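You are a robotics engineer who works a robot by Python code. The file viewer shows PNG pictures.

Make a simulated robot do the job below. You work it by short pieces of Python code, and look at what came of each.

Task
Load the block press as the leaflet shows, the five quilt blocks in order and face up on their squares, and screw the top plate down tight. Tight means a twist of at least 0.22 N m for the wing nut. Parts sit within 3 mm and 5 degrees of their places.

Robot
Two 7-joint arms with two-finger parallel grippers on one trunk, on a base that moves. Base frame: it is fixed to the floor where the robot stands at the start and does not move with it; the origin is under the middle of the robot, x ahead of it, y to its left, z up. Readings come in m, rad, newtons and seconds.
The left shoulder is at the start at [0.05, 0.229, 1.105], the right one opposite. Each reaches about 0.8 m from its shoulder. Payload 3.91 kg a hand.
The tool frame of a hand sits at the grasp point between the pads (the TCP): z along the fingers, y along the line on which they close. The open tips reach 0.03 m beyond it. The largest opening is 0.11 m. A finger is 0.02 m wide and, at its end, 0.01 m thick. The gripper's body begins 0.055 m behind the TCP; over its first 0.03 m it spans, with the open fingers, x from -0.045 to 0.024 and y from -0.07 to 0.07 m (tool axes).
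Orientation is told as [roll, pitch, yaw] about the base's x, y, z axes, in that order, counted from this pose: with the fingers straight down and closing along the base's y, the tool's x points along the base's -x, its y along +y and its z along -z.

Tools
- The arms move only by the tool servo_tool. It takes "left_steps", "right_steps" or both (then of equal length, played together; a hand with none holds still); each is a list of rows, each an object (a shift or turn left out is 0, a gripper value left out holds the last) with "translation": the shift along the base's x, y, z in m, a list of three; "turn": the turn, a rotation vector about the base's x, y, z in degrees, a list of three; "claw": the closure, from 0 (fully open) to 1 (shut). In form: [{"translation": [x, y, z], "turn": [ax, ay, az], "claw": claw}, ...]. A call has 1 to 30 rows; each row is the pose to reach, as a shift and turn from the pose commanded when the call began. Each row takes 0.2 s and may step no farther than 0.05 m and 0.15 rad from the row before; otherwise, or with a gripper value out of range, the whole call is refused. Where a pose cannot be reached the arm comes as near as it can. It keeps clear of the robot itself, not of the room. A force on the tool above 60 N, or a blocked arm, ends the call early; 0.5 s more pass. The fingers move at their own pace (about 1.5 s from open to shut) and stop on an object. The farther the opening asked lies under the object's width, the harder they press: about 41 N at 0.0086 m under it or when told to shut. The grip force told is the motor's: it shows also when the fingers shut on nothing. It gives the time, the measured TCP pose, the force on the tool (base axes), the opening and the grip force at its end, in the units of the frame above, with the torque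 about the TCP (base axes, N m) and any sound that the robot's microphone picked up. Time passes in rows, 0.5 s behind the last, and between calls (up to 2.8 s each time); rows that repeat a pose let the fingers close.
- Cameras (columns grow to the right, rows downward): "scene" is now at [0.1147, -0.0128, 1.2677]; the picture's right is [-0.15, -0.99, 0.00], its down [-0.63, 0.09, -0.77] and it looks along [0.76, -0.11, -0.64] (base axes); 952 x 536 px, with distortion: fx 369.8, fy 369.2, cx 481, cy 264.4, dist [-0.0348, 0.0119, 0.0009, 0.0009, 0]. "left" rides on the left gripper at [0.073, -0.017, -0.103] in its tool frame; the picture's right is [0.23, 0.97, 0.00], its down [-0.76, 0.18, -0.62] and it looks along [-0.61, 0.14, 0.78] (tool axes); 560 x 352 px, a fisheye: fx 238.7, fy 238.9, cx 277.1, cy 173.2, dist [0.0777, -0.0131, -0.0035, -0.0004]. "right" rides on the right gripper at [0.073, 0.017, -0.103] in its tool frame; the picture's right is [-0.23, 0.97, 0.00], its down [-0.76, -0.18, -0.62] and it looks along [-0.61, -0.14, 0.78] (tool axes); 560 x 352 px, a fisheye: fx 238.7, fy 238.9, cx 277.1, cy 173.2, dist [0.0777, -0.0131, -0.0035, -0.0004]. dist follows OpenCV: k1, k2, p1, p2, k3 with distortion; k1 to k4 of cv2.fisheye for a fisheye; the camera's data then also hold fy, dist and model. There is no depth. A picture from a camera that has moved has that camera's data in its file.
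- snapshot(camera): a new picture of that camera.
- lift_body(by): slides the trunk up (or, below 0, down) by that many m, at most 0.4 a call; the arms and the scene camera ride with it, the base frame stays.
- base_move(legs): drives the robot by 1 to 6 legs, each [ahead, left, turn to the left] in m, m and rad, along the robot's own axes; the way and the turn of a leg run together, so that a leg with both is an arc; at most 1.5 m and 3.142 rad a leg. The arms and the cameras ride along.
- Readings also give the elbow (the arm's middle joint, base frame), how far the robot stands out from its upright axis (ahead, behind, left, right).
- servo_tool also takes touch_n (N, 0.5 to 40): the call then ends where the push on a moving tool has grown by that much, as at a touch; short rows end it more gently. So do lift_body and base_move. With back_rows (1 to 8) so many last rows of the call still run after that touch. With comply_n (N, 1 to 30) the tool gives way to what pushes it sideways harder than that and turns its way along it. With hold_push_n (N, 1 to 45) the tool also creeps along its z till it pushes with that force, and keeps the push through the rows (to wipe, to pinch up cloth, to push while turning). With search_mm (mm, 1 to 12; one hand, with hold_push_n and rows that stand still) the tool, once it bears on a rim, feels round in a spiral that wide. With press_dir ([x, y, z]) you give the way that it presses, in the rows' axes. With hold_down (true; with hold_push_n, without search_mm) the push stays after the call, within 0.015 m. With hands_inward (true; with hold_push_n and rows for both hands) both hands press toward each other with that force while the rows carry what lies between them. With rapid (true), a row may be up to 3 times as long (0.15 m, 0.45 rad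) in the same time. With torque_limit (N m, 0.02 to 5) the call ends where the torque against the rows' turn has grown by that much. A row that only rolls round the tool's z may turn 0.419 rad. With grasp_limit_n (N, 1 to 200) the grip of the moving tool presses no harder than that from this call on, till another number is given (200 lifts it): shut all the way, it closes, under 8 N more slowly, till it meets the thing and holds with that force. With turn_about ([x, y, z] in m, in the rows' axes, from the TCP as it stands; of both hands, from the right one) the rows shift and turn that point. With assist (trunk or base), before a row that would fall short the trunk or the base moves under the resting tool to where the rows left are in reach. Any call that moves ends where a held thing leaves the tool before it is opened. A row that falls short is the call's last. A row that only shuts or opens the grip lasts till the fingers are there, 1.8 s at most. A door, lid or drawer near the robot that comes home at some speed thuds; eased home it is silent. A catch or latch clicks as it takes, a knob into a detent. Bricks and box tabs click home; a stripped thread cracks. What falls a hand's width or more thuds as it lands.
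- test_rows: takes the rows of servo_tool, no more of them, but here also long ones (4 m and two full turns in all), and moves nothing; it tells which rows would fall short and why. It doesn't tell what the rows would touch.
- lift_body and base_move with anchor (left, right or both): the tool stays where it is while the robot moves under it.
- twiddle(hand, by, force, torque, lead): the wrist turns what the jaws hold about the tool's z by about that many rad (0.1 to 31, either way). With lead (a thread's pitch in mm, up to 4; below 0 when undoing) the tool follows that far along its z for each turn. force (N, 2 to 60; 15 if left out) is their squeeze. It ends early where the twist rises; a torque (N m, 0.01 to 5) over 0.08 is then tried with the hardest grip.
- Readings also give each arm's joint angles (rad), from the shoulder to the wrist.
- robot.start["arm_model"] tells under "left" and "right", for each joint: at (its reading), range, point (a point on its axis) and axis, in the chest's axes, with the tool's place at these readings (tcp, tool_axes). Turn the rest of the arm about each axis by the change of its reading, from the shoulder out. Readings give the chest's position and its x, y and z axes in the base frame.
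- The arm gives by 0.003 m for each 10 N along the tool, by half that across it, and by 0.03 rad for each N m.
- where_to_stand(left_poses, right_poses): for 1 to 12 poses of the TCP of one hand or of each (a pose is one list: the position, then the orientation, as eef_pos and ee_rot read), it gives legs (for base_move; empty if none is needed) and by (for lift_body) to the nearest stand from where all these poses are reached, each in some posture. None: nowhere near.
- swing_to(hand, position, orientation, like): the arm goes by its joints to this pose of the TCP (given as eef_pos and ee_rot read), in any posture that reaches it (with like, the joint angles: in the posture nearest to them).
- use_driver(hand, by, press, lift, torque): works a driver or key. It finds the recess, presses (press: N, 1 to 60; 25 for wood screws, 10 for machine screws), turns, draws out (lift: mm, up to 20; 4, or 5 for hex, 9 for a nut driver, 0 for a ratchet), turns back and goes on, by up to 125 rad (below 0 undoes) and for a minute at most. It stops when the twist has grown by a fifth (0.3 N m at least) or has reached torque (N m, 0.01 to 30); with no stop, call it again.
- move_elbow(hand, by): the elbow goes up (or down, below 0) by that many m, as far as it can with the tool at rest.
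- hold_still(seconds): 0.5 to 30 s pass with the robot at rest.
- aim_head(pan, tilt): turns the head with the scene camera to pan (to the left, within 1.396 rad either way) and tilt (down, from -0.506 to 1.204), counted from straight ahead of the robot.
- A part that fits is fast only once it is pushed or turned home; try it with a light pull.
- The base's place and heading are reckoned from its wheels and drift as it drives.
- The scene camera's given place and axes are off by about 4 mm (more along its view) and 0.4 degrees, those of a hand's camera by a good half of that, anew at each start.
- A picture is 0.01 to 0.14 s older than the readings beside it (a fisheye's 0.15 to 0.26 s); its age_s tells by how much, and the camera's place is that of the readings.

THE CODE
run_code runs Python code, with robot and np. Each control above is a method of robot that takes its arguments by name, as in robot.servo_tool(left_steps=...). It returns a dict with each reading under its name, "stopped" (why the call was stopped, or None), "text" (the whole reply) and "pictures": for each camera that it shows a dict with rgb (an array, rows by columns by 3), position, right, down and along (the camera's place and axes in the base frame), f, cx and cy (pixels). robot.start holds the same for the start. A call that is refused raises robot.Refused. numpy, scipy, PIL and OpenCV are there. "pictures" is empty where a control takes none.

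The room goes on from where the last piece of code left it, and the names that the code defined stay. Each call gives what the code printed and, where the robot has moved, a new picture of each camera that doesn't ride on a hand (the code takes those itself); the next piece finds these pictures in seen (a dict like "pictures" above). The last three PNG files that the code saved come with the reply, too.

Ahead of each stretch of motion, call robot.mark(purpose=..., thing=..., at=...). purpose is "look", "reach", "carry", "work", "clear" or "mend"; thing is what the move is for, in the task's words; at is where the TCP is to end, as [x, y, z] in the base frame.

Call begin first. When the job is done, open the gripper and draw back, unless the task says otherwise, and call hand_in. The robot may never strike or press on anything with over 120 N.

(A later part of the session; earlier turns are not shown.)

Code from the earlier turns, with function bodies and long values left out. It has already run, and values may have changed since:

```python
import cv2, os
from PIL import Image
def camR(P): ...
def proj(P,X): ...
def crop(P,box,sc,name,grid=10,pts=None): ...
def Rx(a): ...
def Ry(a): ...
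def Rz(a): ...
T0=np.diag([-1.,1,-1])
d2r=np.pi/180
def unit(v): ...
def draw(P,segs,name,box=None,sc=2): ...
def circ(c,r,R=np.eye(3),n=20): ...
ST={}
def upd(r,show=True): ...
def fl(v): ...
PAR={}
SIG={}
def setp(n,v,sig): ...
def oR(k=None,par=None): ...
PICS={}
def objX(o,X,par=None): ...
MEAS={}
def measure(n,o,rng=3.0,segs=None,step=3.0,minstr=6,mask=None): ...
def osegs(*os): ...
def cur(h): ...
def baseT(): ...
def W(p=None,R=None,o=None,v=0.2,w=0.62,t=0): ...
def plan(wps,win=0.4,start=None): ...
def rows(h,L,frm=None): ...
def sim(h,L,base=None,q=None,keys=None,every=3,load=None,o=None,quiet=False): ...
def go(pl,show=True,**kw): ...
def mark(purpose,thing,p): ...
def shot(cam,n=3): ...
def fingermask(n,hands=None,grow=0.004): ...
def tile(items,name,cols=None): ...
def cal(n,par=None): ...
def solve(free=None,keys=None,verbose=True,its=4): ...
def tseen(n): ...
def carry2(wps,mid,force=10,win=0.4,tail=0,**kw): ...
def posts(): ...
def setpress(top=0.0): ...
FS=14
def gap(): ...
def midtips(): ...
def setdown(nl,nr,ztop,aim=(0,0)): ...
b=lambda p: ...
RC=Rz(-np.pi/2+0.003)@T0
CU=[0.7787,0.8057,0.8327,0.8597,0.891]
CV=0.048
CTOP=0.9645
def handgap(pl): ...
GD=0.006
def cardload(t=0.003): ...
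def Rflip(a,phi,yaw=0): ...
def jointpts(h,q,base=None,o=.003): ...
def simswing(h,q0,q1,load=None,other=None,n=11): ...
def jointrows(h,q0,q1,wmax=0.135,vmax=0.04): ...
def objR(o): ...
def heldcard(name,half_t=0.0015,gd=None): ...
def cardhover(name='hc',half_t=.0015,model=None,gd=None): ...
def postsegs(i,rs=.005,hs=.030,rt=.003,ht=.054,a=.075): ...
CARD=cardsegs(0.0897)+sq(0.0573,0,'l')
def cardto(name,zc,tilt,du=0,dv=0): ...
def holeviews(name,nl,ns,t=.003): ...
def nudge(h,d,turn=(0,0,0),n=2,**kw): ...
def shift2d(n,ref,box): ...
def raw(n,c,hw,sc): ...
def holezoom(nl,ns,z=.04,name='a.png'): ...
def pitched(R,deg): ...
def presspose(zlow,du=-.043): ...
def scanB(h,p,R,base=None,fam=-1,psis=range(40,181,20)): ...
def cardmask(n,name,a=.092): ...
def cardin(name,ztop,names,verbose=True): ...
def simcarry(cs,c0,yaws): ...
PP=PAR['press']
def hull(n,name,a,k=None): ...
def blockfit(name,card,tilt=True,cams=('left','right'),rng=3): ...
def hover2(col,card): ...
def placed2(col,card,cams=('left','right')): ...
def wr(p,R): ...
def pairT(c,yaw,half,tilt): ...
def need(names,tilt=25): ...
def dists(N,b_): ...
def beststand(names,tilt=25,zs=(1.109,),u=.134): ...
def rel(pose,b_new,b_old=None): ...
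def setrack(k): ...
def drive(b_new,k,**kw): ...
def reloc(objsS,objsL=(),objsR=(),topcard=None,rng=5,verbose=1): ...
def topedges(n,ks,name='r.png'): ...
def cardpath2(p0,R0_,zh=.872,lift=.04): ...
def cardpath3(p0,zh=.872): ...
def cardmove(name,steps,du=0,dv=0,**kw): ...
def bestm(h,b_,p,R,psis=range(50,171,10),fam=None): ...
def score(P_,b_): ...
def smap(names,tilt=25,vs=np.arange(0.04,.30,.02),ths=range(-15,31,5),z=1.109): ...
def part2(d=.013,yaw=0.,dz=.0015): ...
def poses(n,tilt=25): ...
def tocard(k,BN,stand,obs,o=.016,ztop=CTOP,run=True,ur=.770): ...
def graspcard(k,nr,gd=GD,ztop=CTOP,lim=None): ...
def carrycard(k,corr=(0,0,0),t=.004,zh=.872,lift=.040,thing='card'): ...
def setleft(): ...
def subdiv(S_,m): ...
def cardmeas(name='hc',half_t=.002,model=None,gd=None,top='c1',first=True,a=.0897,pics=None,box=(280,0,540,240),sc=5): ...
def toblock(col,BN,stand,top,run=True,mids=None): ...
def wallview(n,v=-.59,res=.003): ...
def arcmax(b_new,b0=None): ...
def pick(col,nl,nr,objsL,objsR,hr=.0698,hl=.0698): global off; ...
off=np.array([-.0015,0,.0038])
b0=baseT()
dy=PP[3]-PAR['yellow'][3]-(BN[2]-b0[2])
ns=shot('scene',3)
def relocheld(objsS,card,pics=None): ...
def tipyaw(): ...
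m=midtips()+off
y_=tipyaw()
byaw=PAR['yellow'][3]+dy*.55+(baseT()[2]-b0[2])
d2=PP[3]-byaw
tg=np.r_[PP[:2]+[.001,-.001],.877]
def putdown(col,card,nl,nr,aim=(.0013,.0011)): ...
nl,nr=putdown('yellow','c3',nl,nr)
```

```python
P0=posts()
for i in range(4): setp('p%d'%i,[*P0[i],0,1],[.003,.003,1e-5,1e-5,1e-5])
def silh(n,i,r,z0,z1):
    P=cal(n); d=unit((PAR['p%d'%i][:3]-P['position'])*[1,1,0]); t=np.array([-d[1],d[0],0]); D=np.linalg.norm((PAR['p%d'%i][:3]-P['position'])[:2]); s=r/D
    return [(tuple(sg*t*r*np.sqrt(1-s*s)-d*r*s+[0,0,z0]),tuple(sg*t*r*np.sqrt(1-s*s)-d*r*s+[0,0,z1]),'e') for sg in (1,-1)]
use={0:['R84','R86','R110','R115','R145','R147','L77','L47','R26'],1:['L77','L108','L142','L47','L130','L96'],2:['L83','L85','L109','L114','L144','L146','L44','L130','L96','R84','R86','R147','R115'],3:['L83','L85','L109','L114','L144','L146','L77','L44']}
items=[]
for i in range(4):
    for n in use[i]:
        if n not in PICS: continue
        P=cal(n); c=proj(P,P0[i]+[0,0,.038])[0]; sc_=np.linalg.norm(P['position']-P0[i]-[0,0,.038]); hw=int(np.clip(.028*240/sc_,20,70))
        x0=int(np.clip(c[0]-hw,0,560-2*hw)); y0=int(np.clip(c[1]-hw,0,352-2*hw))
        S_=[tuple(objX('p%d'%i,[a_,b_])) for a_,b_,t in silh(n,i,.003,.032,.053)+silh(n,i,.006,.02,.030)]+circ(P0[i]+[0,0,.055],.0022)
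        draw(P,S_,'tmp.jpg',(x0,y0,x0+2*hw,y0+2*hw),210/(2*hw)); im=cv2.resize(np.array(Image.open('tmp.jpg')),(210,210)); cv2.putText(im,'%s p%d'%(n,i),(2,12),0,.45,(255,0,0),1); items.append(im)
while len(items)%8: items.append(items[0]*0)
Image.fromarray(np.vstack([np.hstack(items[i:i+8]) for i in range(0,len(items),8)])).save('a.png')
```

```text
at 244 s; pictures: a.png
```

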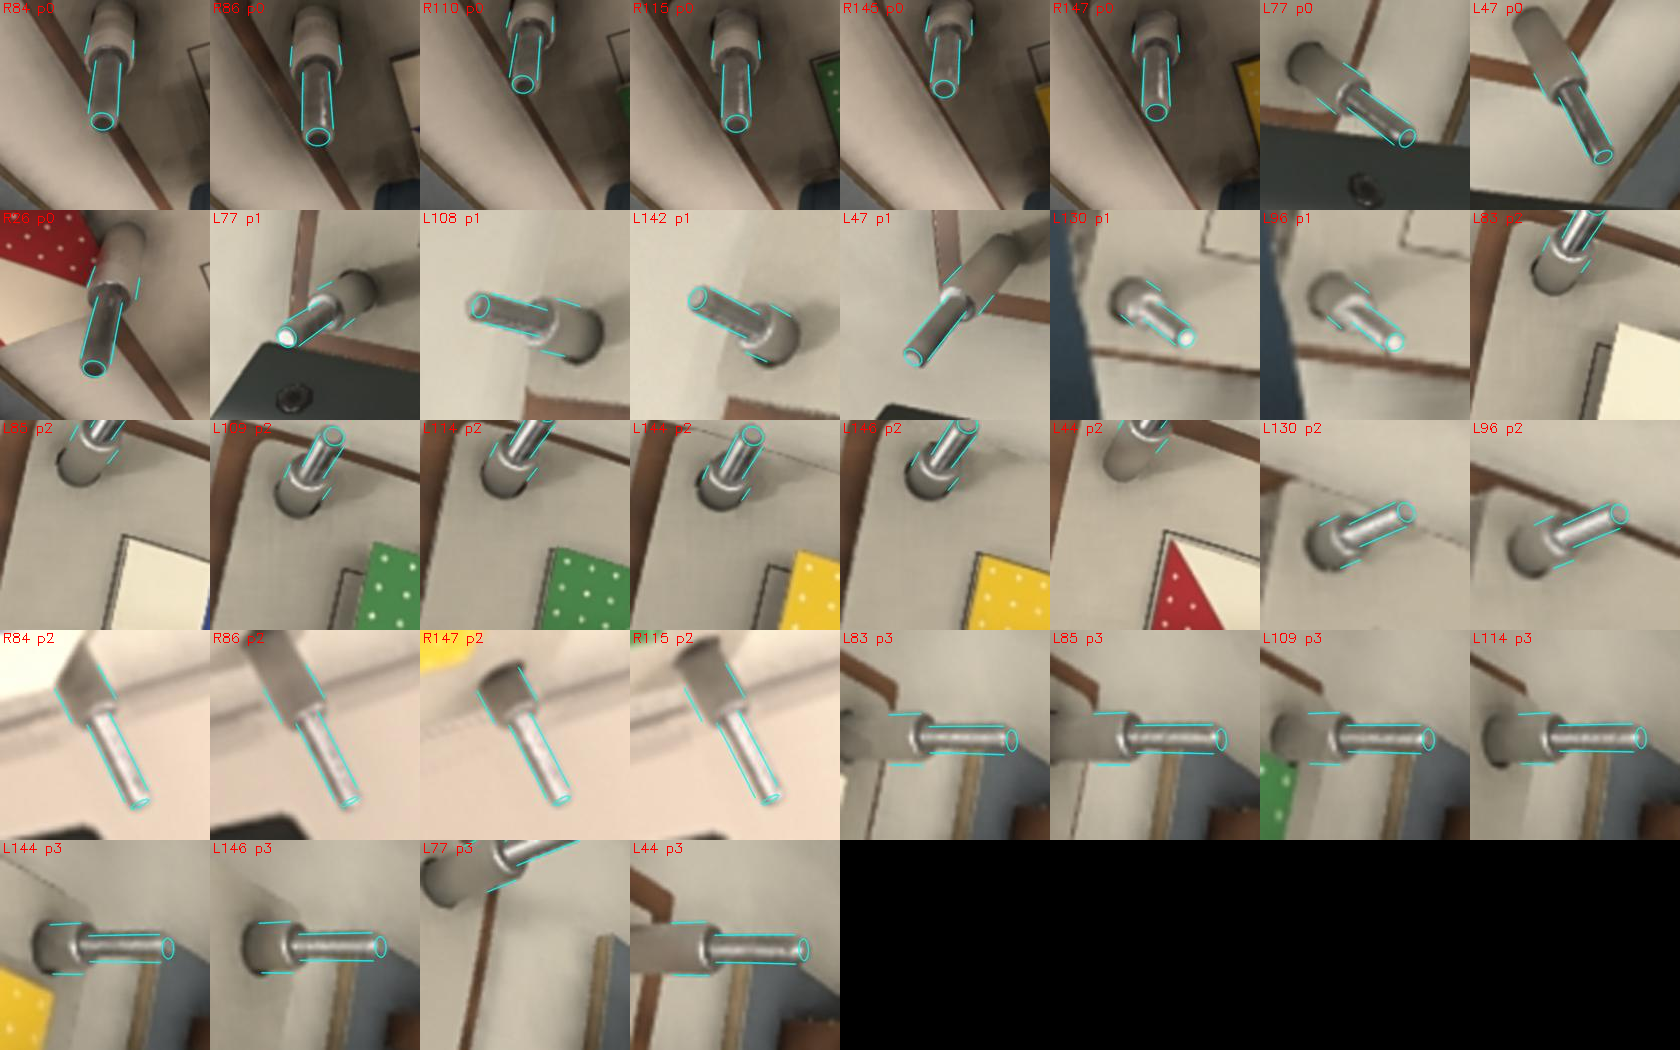

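```python
for it in range(3):
    for i in range(4):
        for n in use[i]:
            if n in PICS and n not in('R26','L47','L44'): measure(n,'p%d'%i,1.5,segs=silh(n,i,.0029,.033,.052)+silh(n,i,.0058,.0235,.030),minstr=4,step=1.5)
    solve(['p0','p1','p2','p3'],verbose=0)
Pp=np.array([PAR['p%d'%i][:3] for i in range(4)]); print(((Pp-P0)*1000).round(2))
print([round(float(np.linalg.norm(Pp[i]-Pp[(i+1)%4])),4) for i in range(4)])
```

```text
[[ 0.04  0.06  0.  ]
 [-0.08 -0.16 -0.  ]
 [-0.06 -0.12 -0.  ]
 [-0.9   4.57  0.  ]]
[0.1495, 0.1498, 0.1451, 0.1487]
at 244 s; pictures: none, as the robot has not moved
```

```python
for k in [k for k in MEAS if k[1] in('p0','p1','p2','p3')]: del MEAS[k]
def virt(cam,p,R,ref):
    P=dict(cal(ref)); pt,Rt=tseen(ref); M=R@Rt.T
    P['position']=p+M@(P['position']-pt); P['right'],P['down'],P['along']=(M@camR(P)).T; return P
def obspose(u,v,z,pitch,lean=5,yaw=0): return np.array([u,v,z]),Rz(yaw*d2r)@Rx(-lean*d2r)@Ry(-pitch*d2r)@Rz(np.pi)@T0
it=[]
for a_ in ((.735,.485,.935,40,5,0),(.745,.49,.925,40,15,0),(.74,.485,.93,42,5,-15),(.75,.48,.925,45,5,-25)):
    ob=obspose(*a_); Pv=virt('left',*ob,'L130'); Pv['rgb']=PICS['L130']['rgb']
    S_=[(p,p+[0,0,.055]) for p in posts()]+osegs('c3','rim')+[(a+[0,0,.055],b+[0,0,.055]) for a,b in osegs('c3')[:4]]
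    it.append((Pv,S_,(0,0,560,352),1.4)); print(a_,Pv['position'].round(3),[np.round(bestm('left',(.133,v,th*d2r,1.109),*ob)[:2],3) for v,th in((.215,26),(.2,37))])
tile(it,'a.png',2)
```

```text
(0.735, 0.485, 0.935, 40, 5, 0) [0.726 0.512 1.054] [array([0.598, 0.539]), array([0.258, 0.585])]
(0.745, 0.49, 0.925, 40, 15, 0) [0.736 0.537 1.038] [array([0.598, 0.554]), array([0.2, 0.6])]
(0.74, 0.485, 0.93, 42, 5, -15) [0.734 0.514 1.049] [array([0.611, 0.551]), array([0.223, 0.598])]
(0.75, 0.48, 0.925, 45, 5, -25) [0.744 0.512 1.043] [array([0.573, 0.568]), array([-9.   ,  0.615])]
at 244 s; pictures: a.png
```

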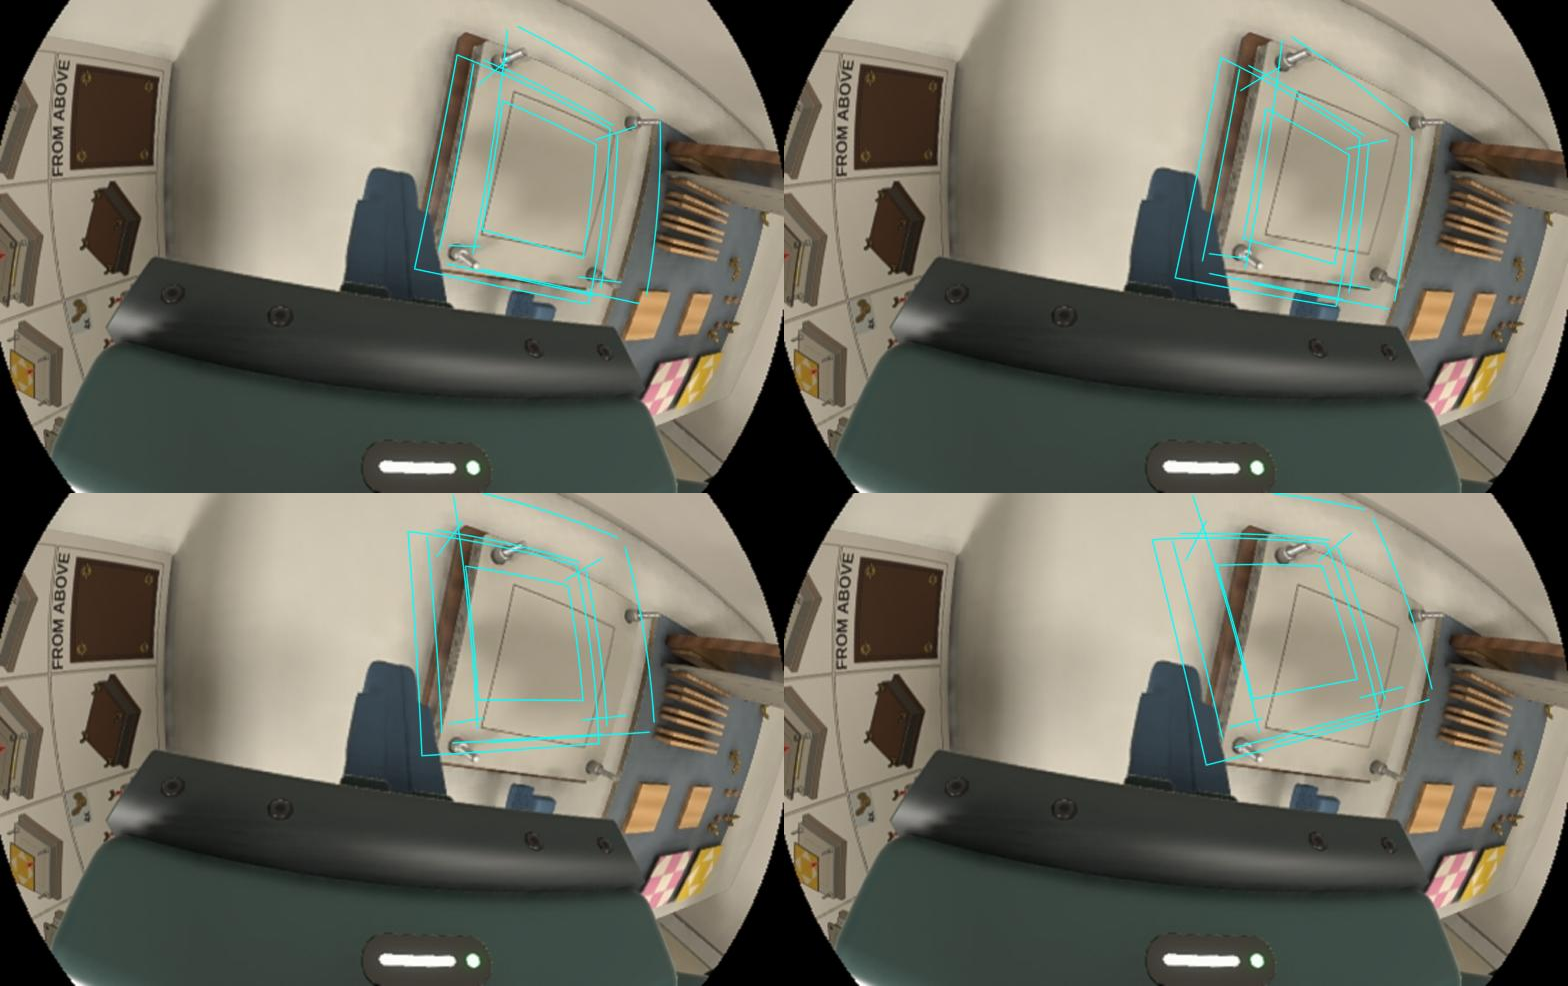

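```python
OB2=obspose(.735,.485,.935,40,5,0); setpress(.024)
BN=(.132,.225,26*d2r,1.109); print(arcmax(BN))
def tocard(k,BN,stand,obs,o=.016,ztop=CTOP,run=True,ur=.760):
    setrack(k); gr=(np.array([ur,CV,ztop+GD+.036]),Rflip(8,-85))
    pR,RR=cur('right'); pL,RL_=cur('left')
    pl=plan({'right':[W(pR+[-.004,-.003,.02],v=.1),W([.768,.22,.965],Rflip(25,-22),o=o,w=.7),W([.755,.15,1.005],Rflip(18,-50),w=.7),W(*gr,w=.7)],
             'left':[W(pL+[-.004,.003,.02],v=.1),W(np.r_[(.5*pL+.5*obs[0])[:2],.925],obspose(0,0,0,31)[1]),W(*obs),W()]})
    sim('right',pl['right'],quiet=True); sim('left',pl['left'],quiet=True); print(min(handgap(pl)),bestm('right',BN,*gr)[:3])
    tx=robot.test_rows(**{h+'_steps':rows(h,pl[h]) for h in pl})['text']; print(tx)
    if run and 'every row' in tx:
        mark('reach','card' if k<4 else 'top plate',[CU[k],CV,ztop+GD]); r=go(pl,show=False)
        if not r['stopped']: drive(BN,stand,anchor='both')
        return True
if arcmax(BN)<.137 and tocard(3,BN,9,OB2):
    ns,nl,nr=reloc(['pink','yellow_in','riser'],['yellow_in','rim'],['pink','riser'],'c3'); REF={'left':nl,'scene':ns}
    print('right',cur('right')[0],tseen(nr)[0])
```

```text
0.13234157973422273
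right 14 rows; margin 0.34 dmax 0.587 {'leaf': (0.352, 0), 'rack': (0.077, 13), 'wall': (0.17, 0), 'rwall': (0.472, 13), 'table': (0.043, 0), 'press': (0.006, 0), 'post0': (0.042, 0), 'post1': (0.108, 0), 'post2': (0.143, 1), 'post3': (0.062, 0), 'rails': (0.121, 0)}
left 14 rows; margin 0.72 dmax 0.550 {'leaf': (0.035, 8), 'rack': (0.219, 0), 'wall': (0.14, 0), 'rwall': (0.936, 0), 'table': (0.044, 0), 'press': (0.007, 0), 'post0': (0.112, 0), 'post1': (0.044, 0), 'post2': (0.061, 0), 'post3': (0.146, 0), 'rails': (0.256, 0)}
0.039 (np.float64(0.41456381318864954), np.float64(0.46425204102639905), 70)
every row is in reach
leg [-0.0071 -0.0562  0.5   ]
t 251.4 stopped: None base [0.1581, 0.2035, 0.341] chest z 1.1226
  left [0.7891 0.3983 0.9342] [  6.9  39.8 178. ] F [-0.8, -0.1, -0.5] T [-0.03, -0.02, -0.01] open 0.0 grip 31.2 
     q [1.529, 0.176, -1.649, 1.11, -1.892, 0.834, 0.654] psi 87
  right [ 0.7628 -0.0382  1.006 ] [  8.3  -0.6 -91.4] F [0.0, 0.8, -0.1] T [-0.01, 0.01, 0.01] open 0.0159 grip 0.0 
     q [1.25, 1.134, -0.904, 1.571, 1.321, -1.838, 2.267] psi 111
  >> stops so far: 2
base T [0.1339 0.2234 0.4626 1.1226]
st9 [-0.0014 -0.0012 -0.0004] +- [0.0006 0.001  0.0013]
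e_S148 [-0.     -0.0004 -0.0006  0.0001 -0.0003 -0.0006] +- [0.0006 0.0006 0.0005 0.001 ]
e_L149 [-0.0002  0.001  -0.0007  0.0006 -0.0009 -0.0011] +- [0.0007 0.0007 0.0005 0.0017]
e_R150 [ 0.0003 -0.0003 -0.0002  0.0001 -0.0005  0.0003] +- [0.0007 0.0007 0.0005 0.0016]
{}
base T [0.1342 0.2237 0.4547 1.1226]
right [0.7608 0.0481 1.006 ] [0.7605 0.0478 1.0054]
at 251 s; pictures: scene, a.png, l.png, r.png
```

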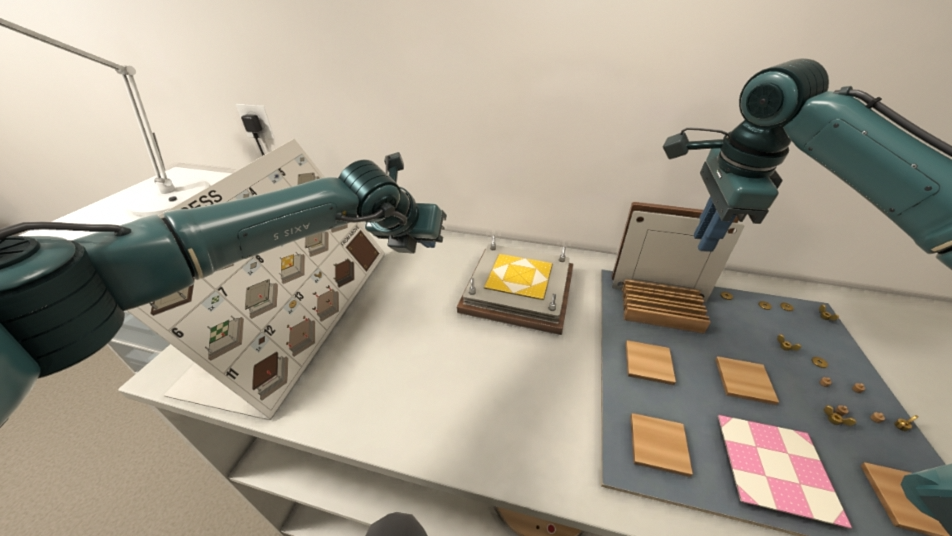

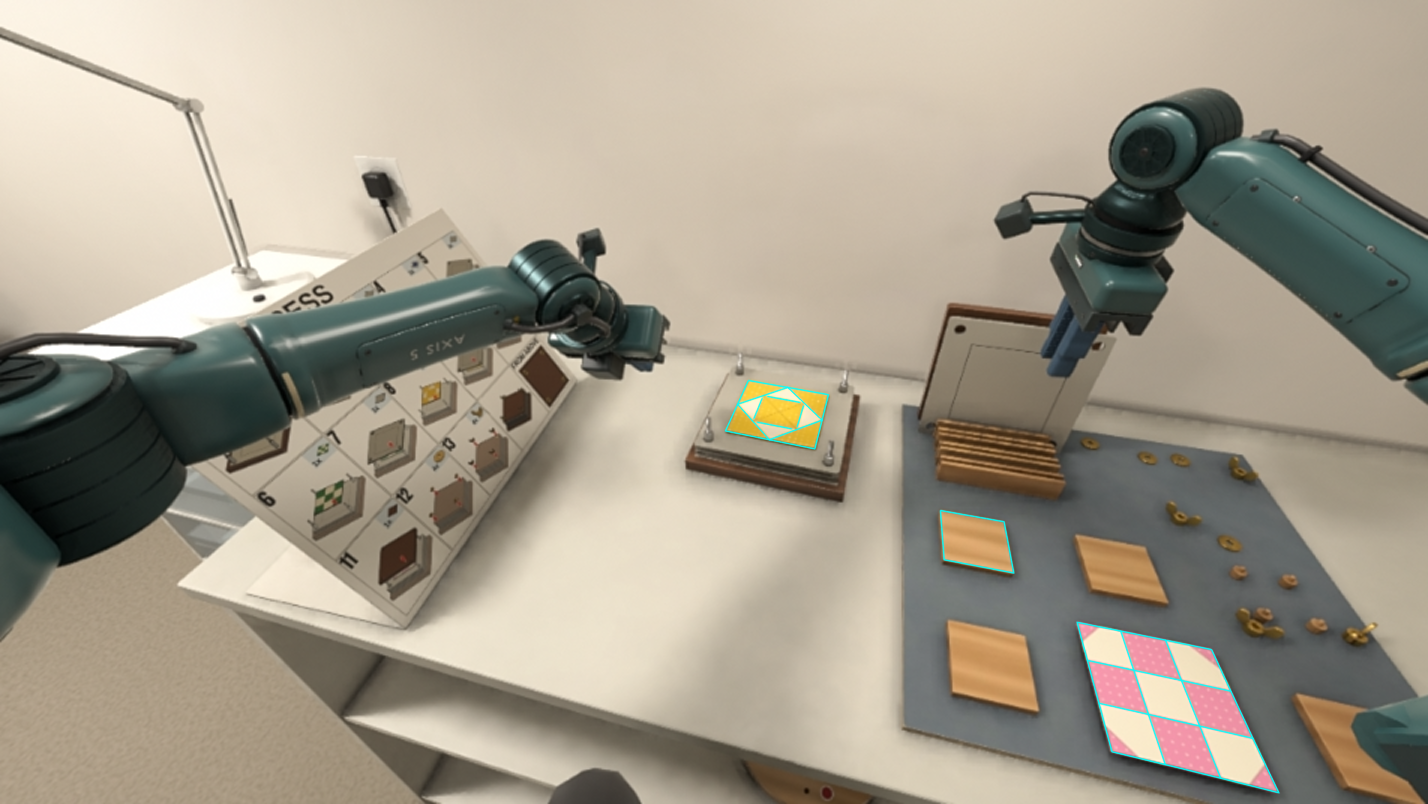

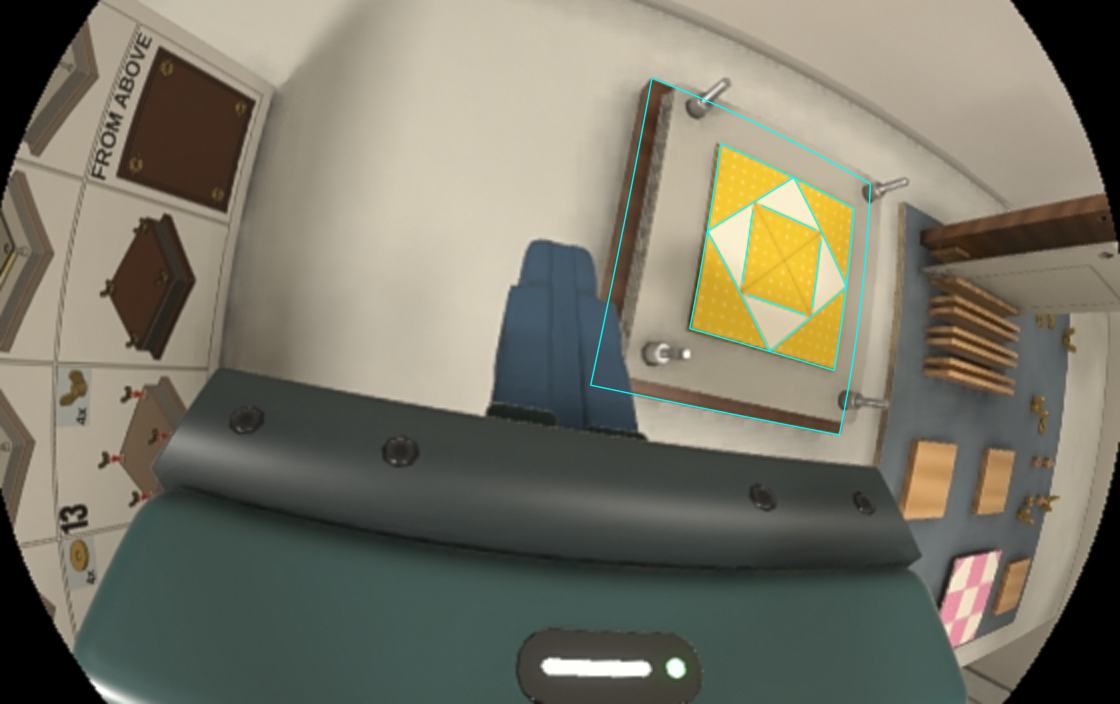

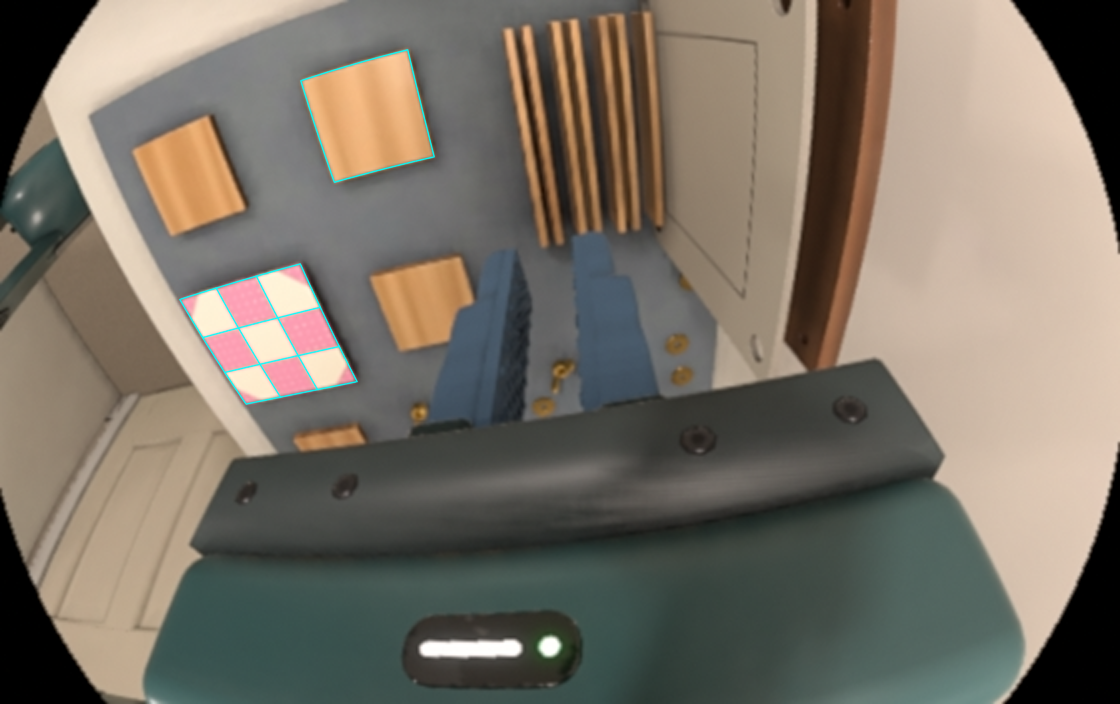

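```python
def vview(n,u,vc,zc,hv=.125,hz=.125,res=.0005):
    P=cal(n); vs=vc+hv-np.arange(int(2*hv/res))*res; zs=zc+hz-np.arange(int(2*hz/res))*res; Z,V=np.meshgrid(zs,vs,indexing='ij')
    uv=proj(P,np.c_[np.full(V.size,u),V.ravel(),Z.ravel()]).reshape(*V.shape,2).astype(np.float32)
    im=np.clip(cv2.remap(P['rgb'],uv[...,0],uv[...,1],cv2.INTER_CUBIC),0,255).astype(np.uint8)
    for v in np.arange(np.ceil(vs[-1]/.02),vs[0]/.02)*.02: x=int((vs[0]-v)/res); cv2.line(im,(x,0),(x,7),(255,0,0),1); cv2.putText(im,'%.2f'%v,(x-14,19),0,.35,(255,0,0),1)
    for z in np.arange(np.ceil(zs[-1]/.02),zs[0]/.02)*.02: y=int((zs[0]-z)/res); cv2.line(im,(0,y),(7,y),(255,0,0),1); cv2.putText(im,'%.2f'%z,(9,y+4),0,.35,(255,0,0),1)
    cv2.putText(im,n,(60,50),0,.7,(255,255,0),2); return im
Image.fromarray(np.hstack([vview(n,.885,.048,.89) for n in (ns,'S132',nr)])).save('a.png')
crop(PICS[nr],(300,0,480,200),6,'r.png'); crop(PICS[nl],(440,80,560,170),10,'l.png')
```

```text
at 251 s; pictures: a.png, r.png, l.png
```

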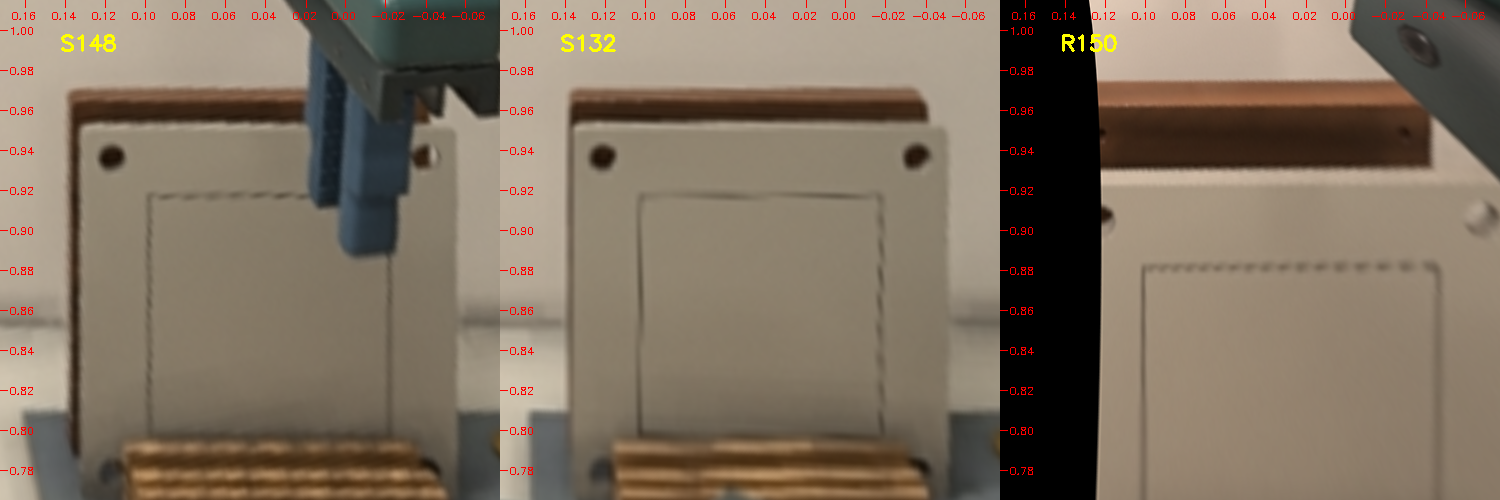

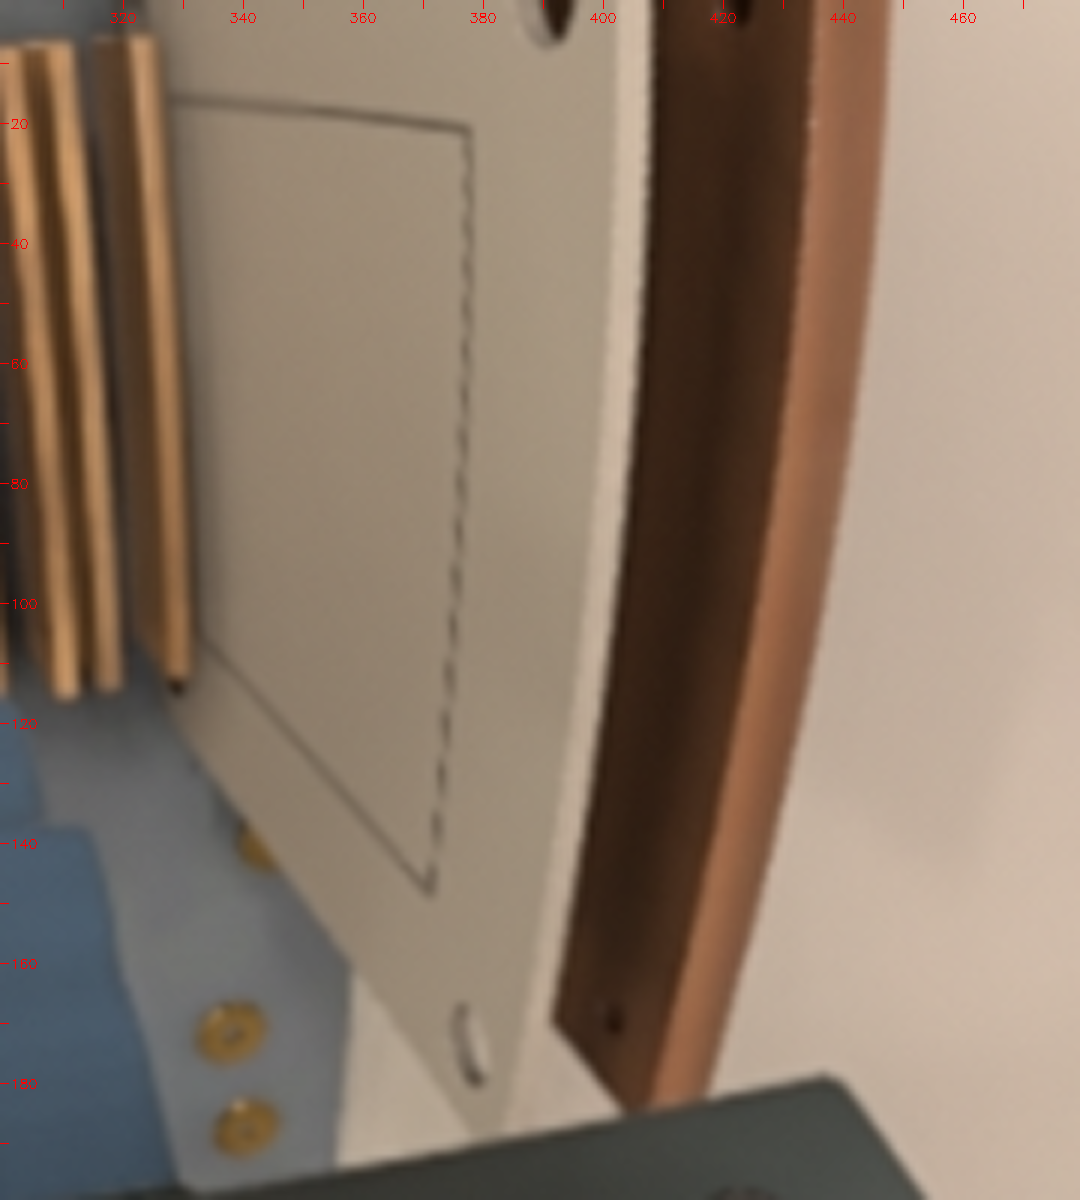

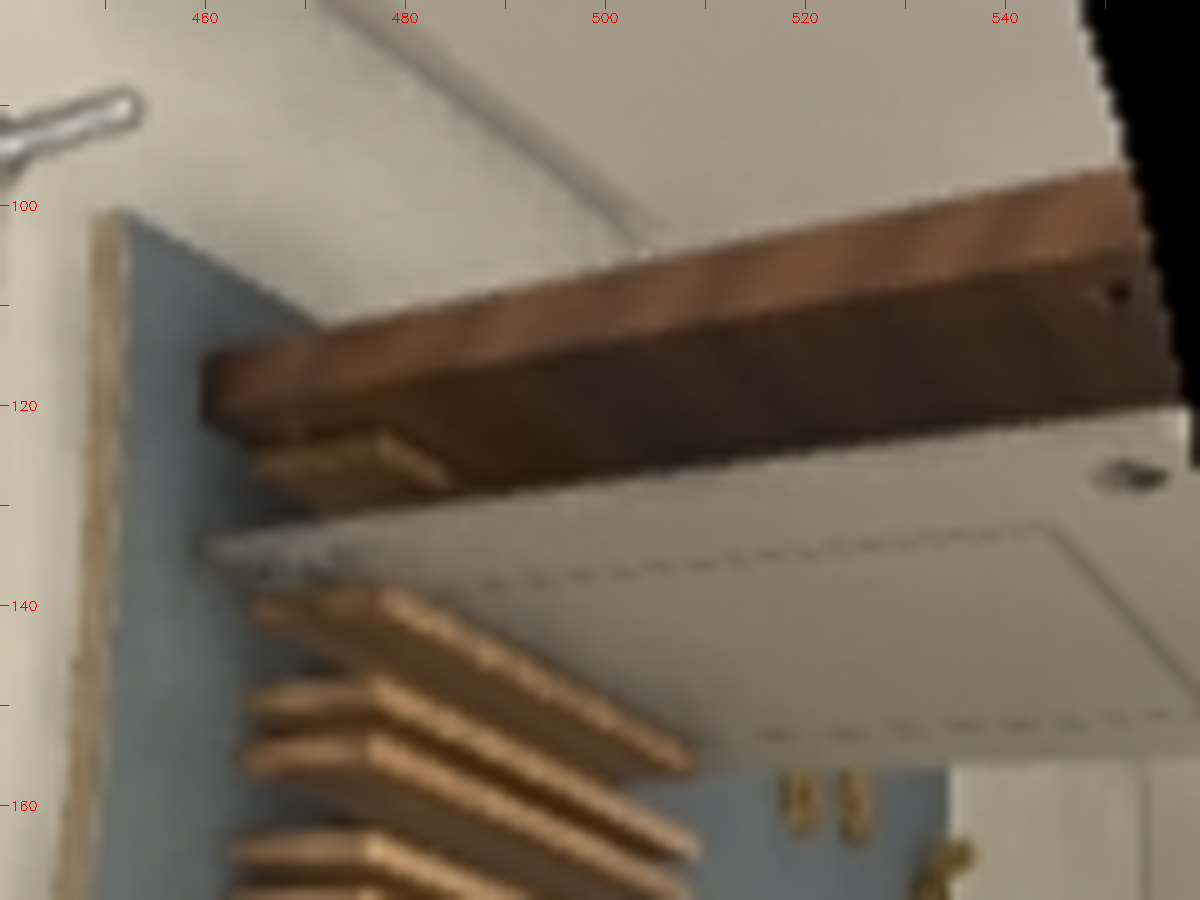

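```python
def graspcard(k,nr,gd=GD,ztop=CTOP,bias=-.0012):
    D=tseen(nr)[0]-cur('right')[0]; g=np.array([CU[k]+bias,CV,ztop+gd])-D*[1,1,.3]
    mark('reach','card' if k<4 else 'top plate',g)
    pl=plan({'right':[W(g+[0,0,.038],RC,v=.14),W(t=.15),W(g,RC,v=.06)]},win=.3); sim('right',pl['right'],quiet=True); L=pl['right']
    r=go({'right':L},show=False); print(cur('right')[0],ST['right_wrist_force']); return r
r=graspcard(3,nr)
if not r['stopped'] and abs(ST['right_wrist_force'][2])<3:
    upd(robot.servo_tool(right_steps=[{'claw':1.0}]))
    p0=cur('right')[0]; setleft(); setrack(4)
    pc=plan({'right':cardpath3(p0+[0,0,.04])},start={'right':(p0+[0,0,.04],RC)}); sim('right',pc['right'],load=cardload(.004),o=.004,quiet=True)
```

```text
right 9 rows; margin 0.11 dmax 0.584 {'leaf': (0.573, 8), 'rack': (-0.021, 7), 'wall': (0.074, 4), 'rwall': (0.393, 0), 'table': (0.154, 8), 'press': (0.202, 8), 'post0': (0.227, 0), 'post1': (0.357, 8), 'post2': (0.33, 8), 'post3': (0.203, 8), 'rails': (0.122, 8)}
[0.8603 0.0472 0.971 ] [0.2, -0.7, 0.4]
t 254.0 stopped: None base [0.1581, 0.2035, 0.341] chest z 1.1226
  left [0.7891 0.3984 0.9341] [  6.9  39.8 178. ] F [0.3, 0.3, 0.2] T [0.0, -0.05, -0.02] open 0.0 grip 32.2 
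     q [1.529, 0.176, -1.651, 1.11, -1.892, 0.834, 0.656] psi 87
  right [ 0.8617 -0.0504  0.9711] [ -0.1   0.2 -96.5] F [0.3, 0.6, 0.2] T [-0.02, -0.02, 0.04] open 0.0037 grip 41.2 
     q [1.417, 0.763, -0.976, 0.754, 1.133, -1.813, 1.93] psi 118
  >> left_mean force: [0.08, 0.13, -0.08]
  >> right_mean force: [0.16, -0.05, 0.07]
  >> right joints allow a turn about the tool's z of: [1.047, -4.887]
  >> stops so far: 2
right 30 rows; margin 0.09 dmax 0.574 {'leaf': (0.234, 29), 'rack': (0.03, 0), 'wall': (0.082, 28), 'rwall': (0.388, 5), 'table': (0.03, 28), 'press': (0.027, 13), 'post0': (0.02, 29), 'post1': (0.02, 29), 'post2': (0.02, 29), 'post3': (0.02, 29), 'rails': (0.011, 0), 'lhand': (0.019, 23), 'lfing': (0.055, 26)}
at 254 s; pictures: scene
```

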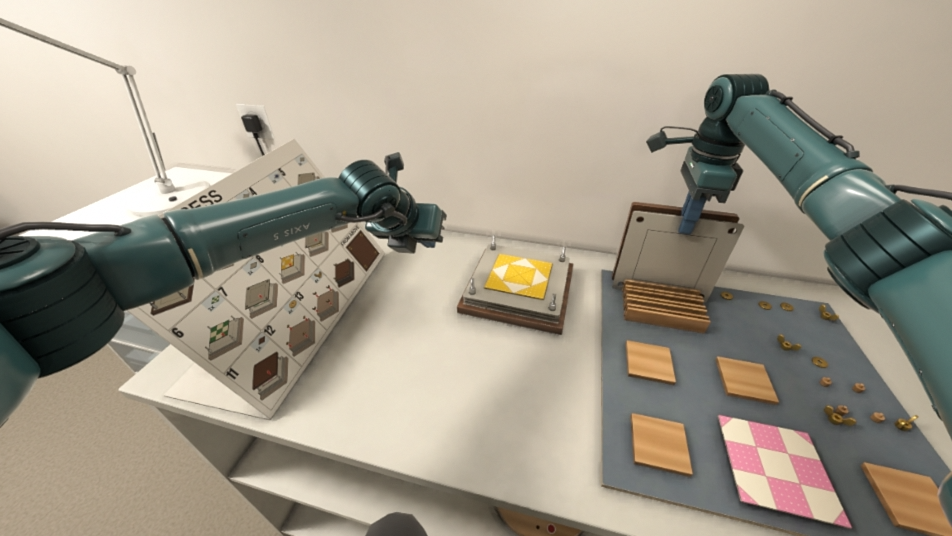

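```python
def refshots(objsL,objsS,top):
    ns=shot('scene',4); nl=shot('left',4); SIG['e_'+nl][:]=[.001]*3+[.002]*3
    for n in (ns,nl): fingermask(n)
    for it in range(3):
        for o in objsL: measure(nl,o,(3,2,1.5)[it],mask=PICS[nl]['mask'] if o!='rim' else hull(nl,top,.091))
        for o in objsS: measure(ns,o,(3,2,1.5)[it],mask=PICS[ns]['mask'])
        solve(['e_'+nl,'e_'+ns],verbose=it==2)
    REF.update(left=nl,scene=ns); return nl,ns
refshots(['yellow_in','rim'],['yellow_in','pink','riser'],'c3')
r=carrycard(3,(0,0,0))
if r and not r['stopped']: nl,ns=cardmeas(top='c3')
```

```text
e_L152 [ 0.0001  0.0004 -0.0006 -0.0001 -0.0012 -0.0013] +- [0.0005 0.0004 0.0005 0.0016]
e_S151 [-0.     -0.0003 -0.0007  0.0001 -0.0002 -0.0005] +- [0.0004 0.0006 0.0005 0.0007]
{}
lifted [0.8609 0.0486 1.011 ] [0.1, 0.2, -0.5] [0.02, -0.02, -0.01]
right 30 rows; margin 0.09 dmax 0.575 {'leaf': (0.234, 29), 'rack': (0.03, 0), 'wall': (0.082, 0), 'rwall': (0.392, 5), 'table': (0.03, 28), 'press': (0.027, 13), 'post0': (0.02, 29), 'post1': (0.02, 29), 'post2': (0.02, 29), 'post3': (0.02, 29), 'rails': (0.011, 0), 'lhand': (0.019, 23), 'lfing': (0.055, 26)}
every row is in reach
t 261.7 stopped: None base [0.1581, 0.2035, 0.341] chest z 1.1221
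  left [0.789  0.3982 0.9346] [  6.9  39.9 178. ] F [-0.5, 0.4, -0.9] T [0.02, -0.01, -0.01] open 0.0 grip 32.1 
     q [1.522, 0.176, -1.635, 1.112, -1.902, 0.843, 0.651] psi 88
  right [0.7522 0.2421 0.8736] [-89.7  -0.1  81.4] F [0.5, 0.5, -1.4] T [0.0, 0.06, 0.0] open 0.0036 grip 40.9 
     q [1.562, 0.154, -2.443, 1.587, 0.264, -1.801, 0.911] psi 50
  >> right joints allow a turn about the tool's z of: [3.142, -4.014]
  >> stops so far: 2
hc [ 0.8114  0.3203  0.8714 -0.0353  1.0002  0.0055  0.0002] +- [0.0002 0.0003 0.0004 0.0023]
e_L153 [ 0.0006  0.0002 -0.0012  0.0009 -0.0016 -0.0014] +- [0.0004 0.0003 0.0004 0.0013]
e_S154 [ 0.0001  0.     -0.0006  0.0006 -0.0005  0.0003] +- [0.0004 0.0003 0.0004 0.0007]
{}
rim pts 74 51
holes - post tops (mm)
 [[-2.6 -3.2 15.1]
 [-3.5 -2.9 15.2]
 [-3.2 -2.  14.3]
 [-2.3 -2.3 14.3]]
centre in tool [0.0017 0.0016 0.0934]
at 262 s; pictures: scene, l.png, a.png
```

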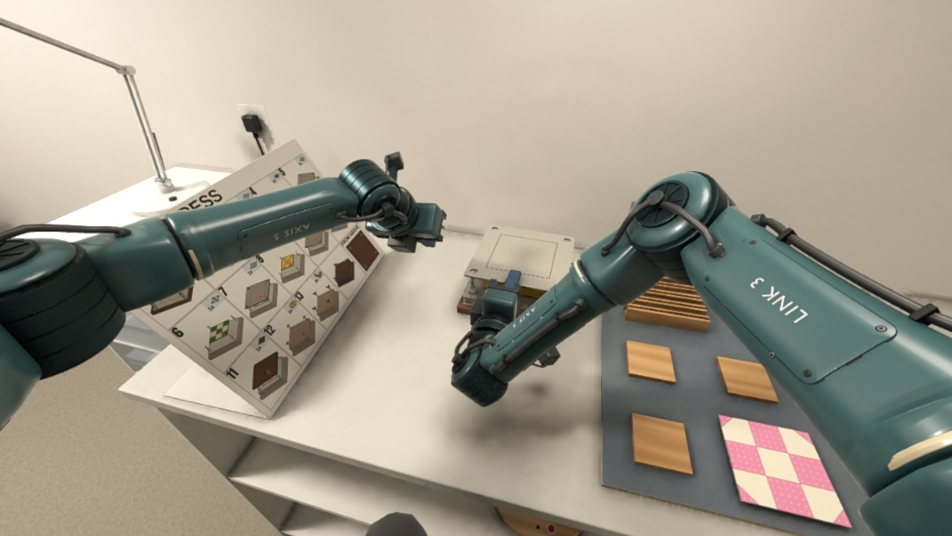

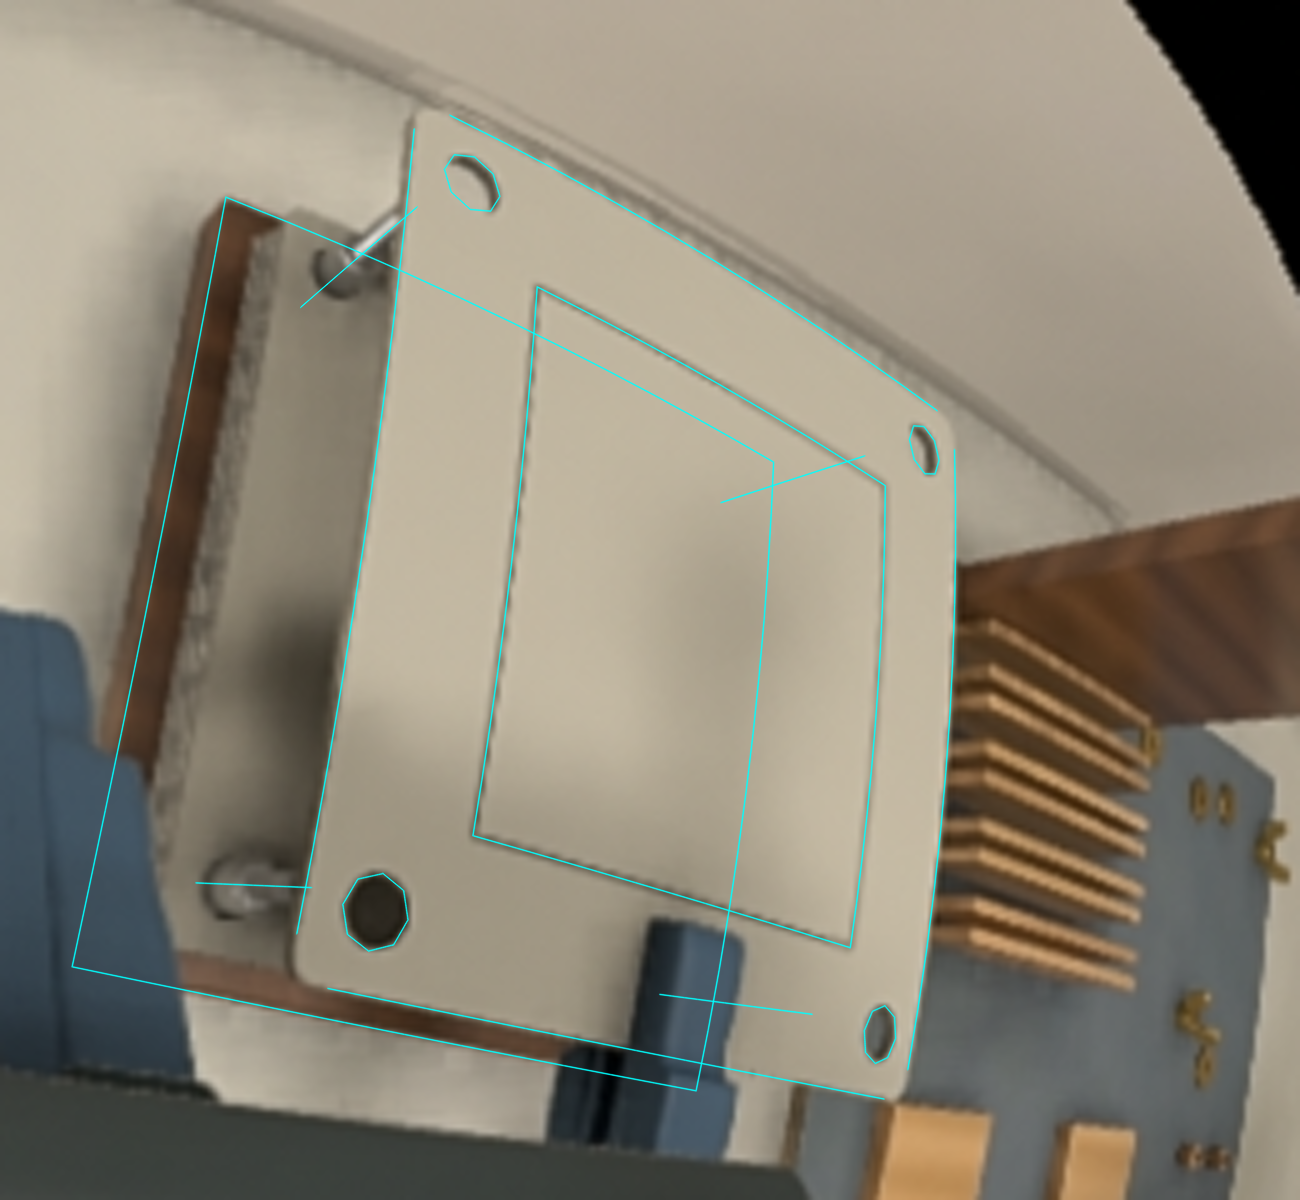

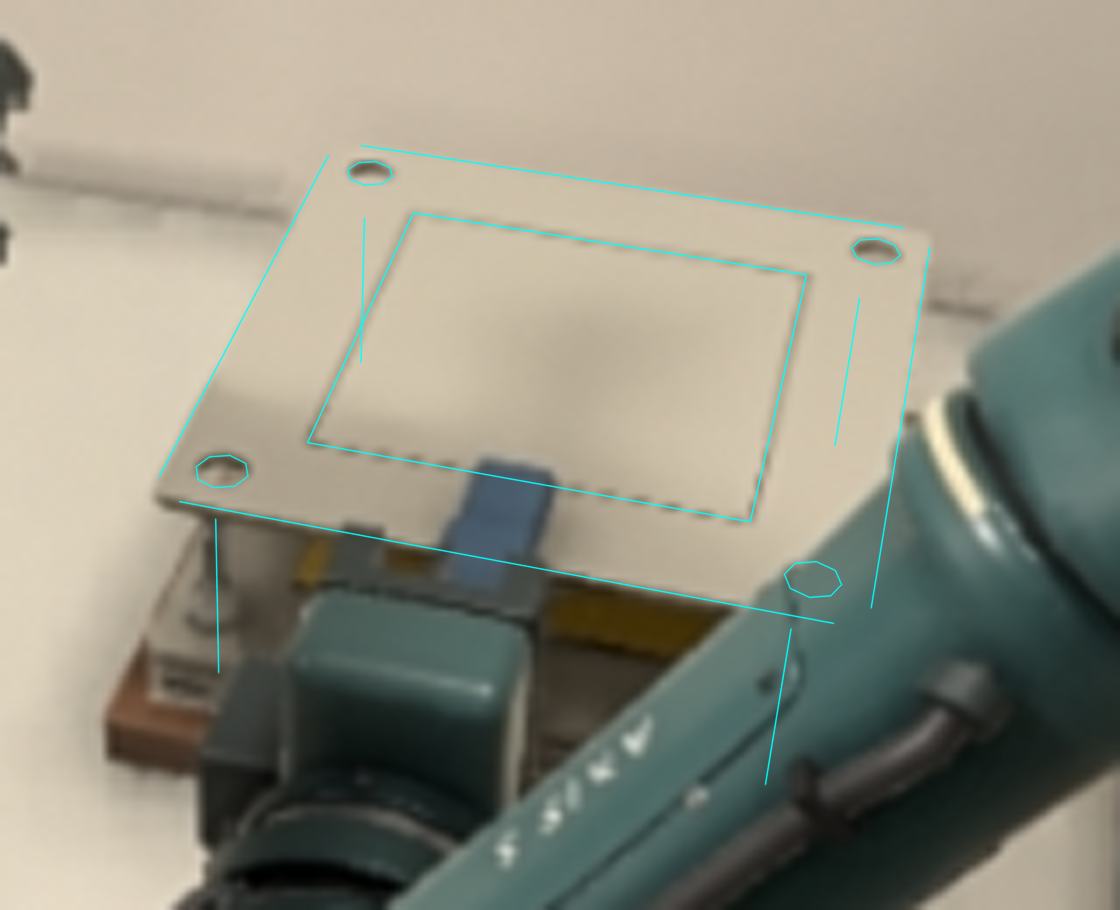

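```python
mark('carry','card',cardto('hc',.8415,1.5)[0])
r=cardmove('hc',[(.869,0),(.865,0),(.860,0),(.855,.3),(.850,.7),(.8455,1.1),(.8415,1.5),(.8415,1.5),(.8415,1.5)],du=0,dv=.0005,touch_n=3)
print(cur('right')[0])
nl,ns=cardmeas(top='c3',first=False); holezoom(nl,ns,.044,'b.png')
```

```text
t 263.6 stopped: None base [0.1581, 0.2035, 0.341] chest z 1.1212
  left [0.7891 0.3982 0.9344] [  6.9  39.8 178. ] F [-0.1, -0.6, 0.8] T [-0.03, 0.02, 0.02] open 0.0 grip 31.5 
     q [1.527, 0.176, -1.641, 1.112, -1.895, 0.841, 0.653] psi 87
  right [0.7555 0.2456 0.8451] [-88.6   0.1  81. ] F [0.8, -0.7, -0.5] T [0.02, 0.08, -0.03] open 0.0036 grip 40.8 
     q [1.388, 0.229, -2.265, 1.491, 0.068, -1.791, 0.768] psi 63
  >> left_mean force: [0.22, -0.06, 0.03]
  >> right_mean force: [0.16, 0.3, -0.41]
  >> right joints allow a turn about the tool's z of: [2.967, -4.014]
  >> stops so far: 2
[0.721  0.3292 0.8451]
hc [ 0.8142  0.324   0.8417 -0.0429  1.0004  0.0209 -0.0015] +- [0.0002 0.0003 0.0005 0.0025]
e_L155 [ 0.0005 -0.     -0.0012  0.0014 -0.002  -0.0028] +- [0.0004 0.0003 0.0004 0.0013]
e_S156 [ 0.0001  0.     -0.0007  0.0006 -0.0005  0.0003] +- [0.0004 0.0003 0.0004 0.0007]
{}
rim pts 68 27
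holes - post tops (mm)
 [[ -0.5   1.  -13.4]
 [ -0.2   1.3 -13.6]
 [  0.1   1.  -16.7]
 [ -0.2   0.7 -16.5]]
centre in tool [0.0012 0.0012 0.0933]
at 264 s; pictures: scene, l.png, a.png, b.png
```

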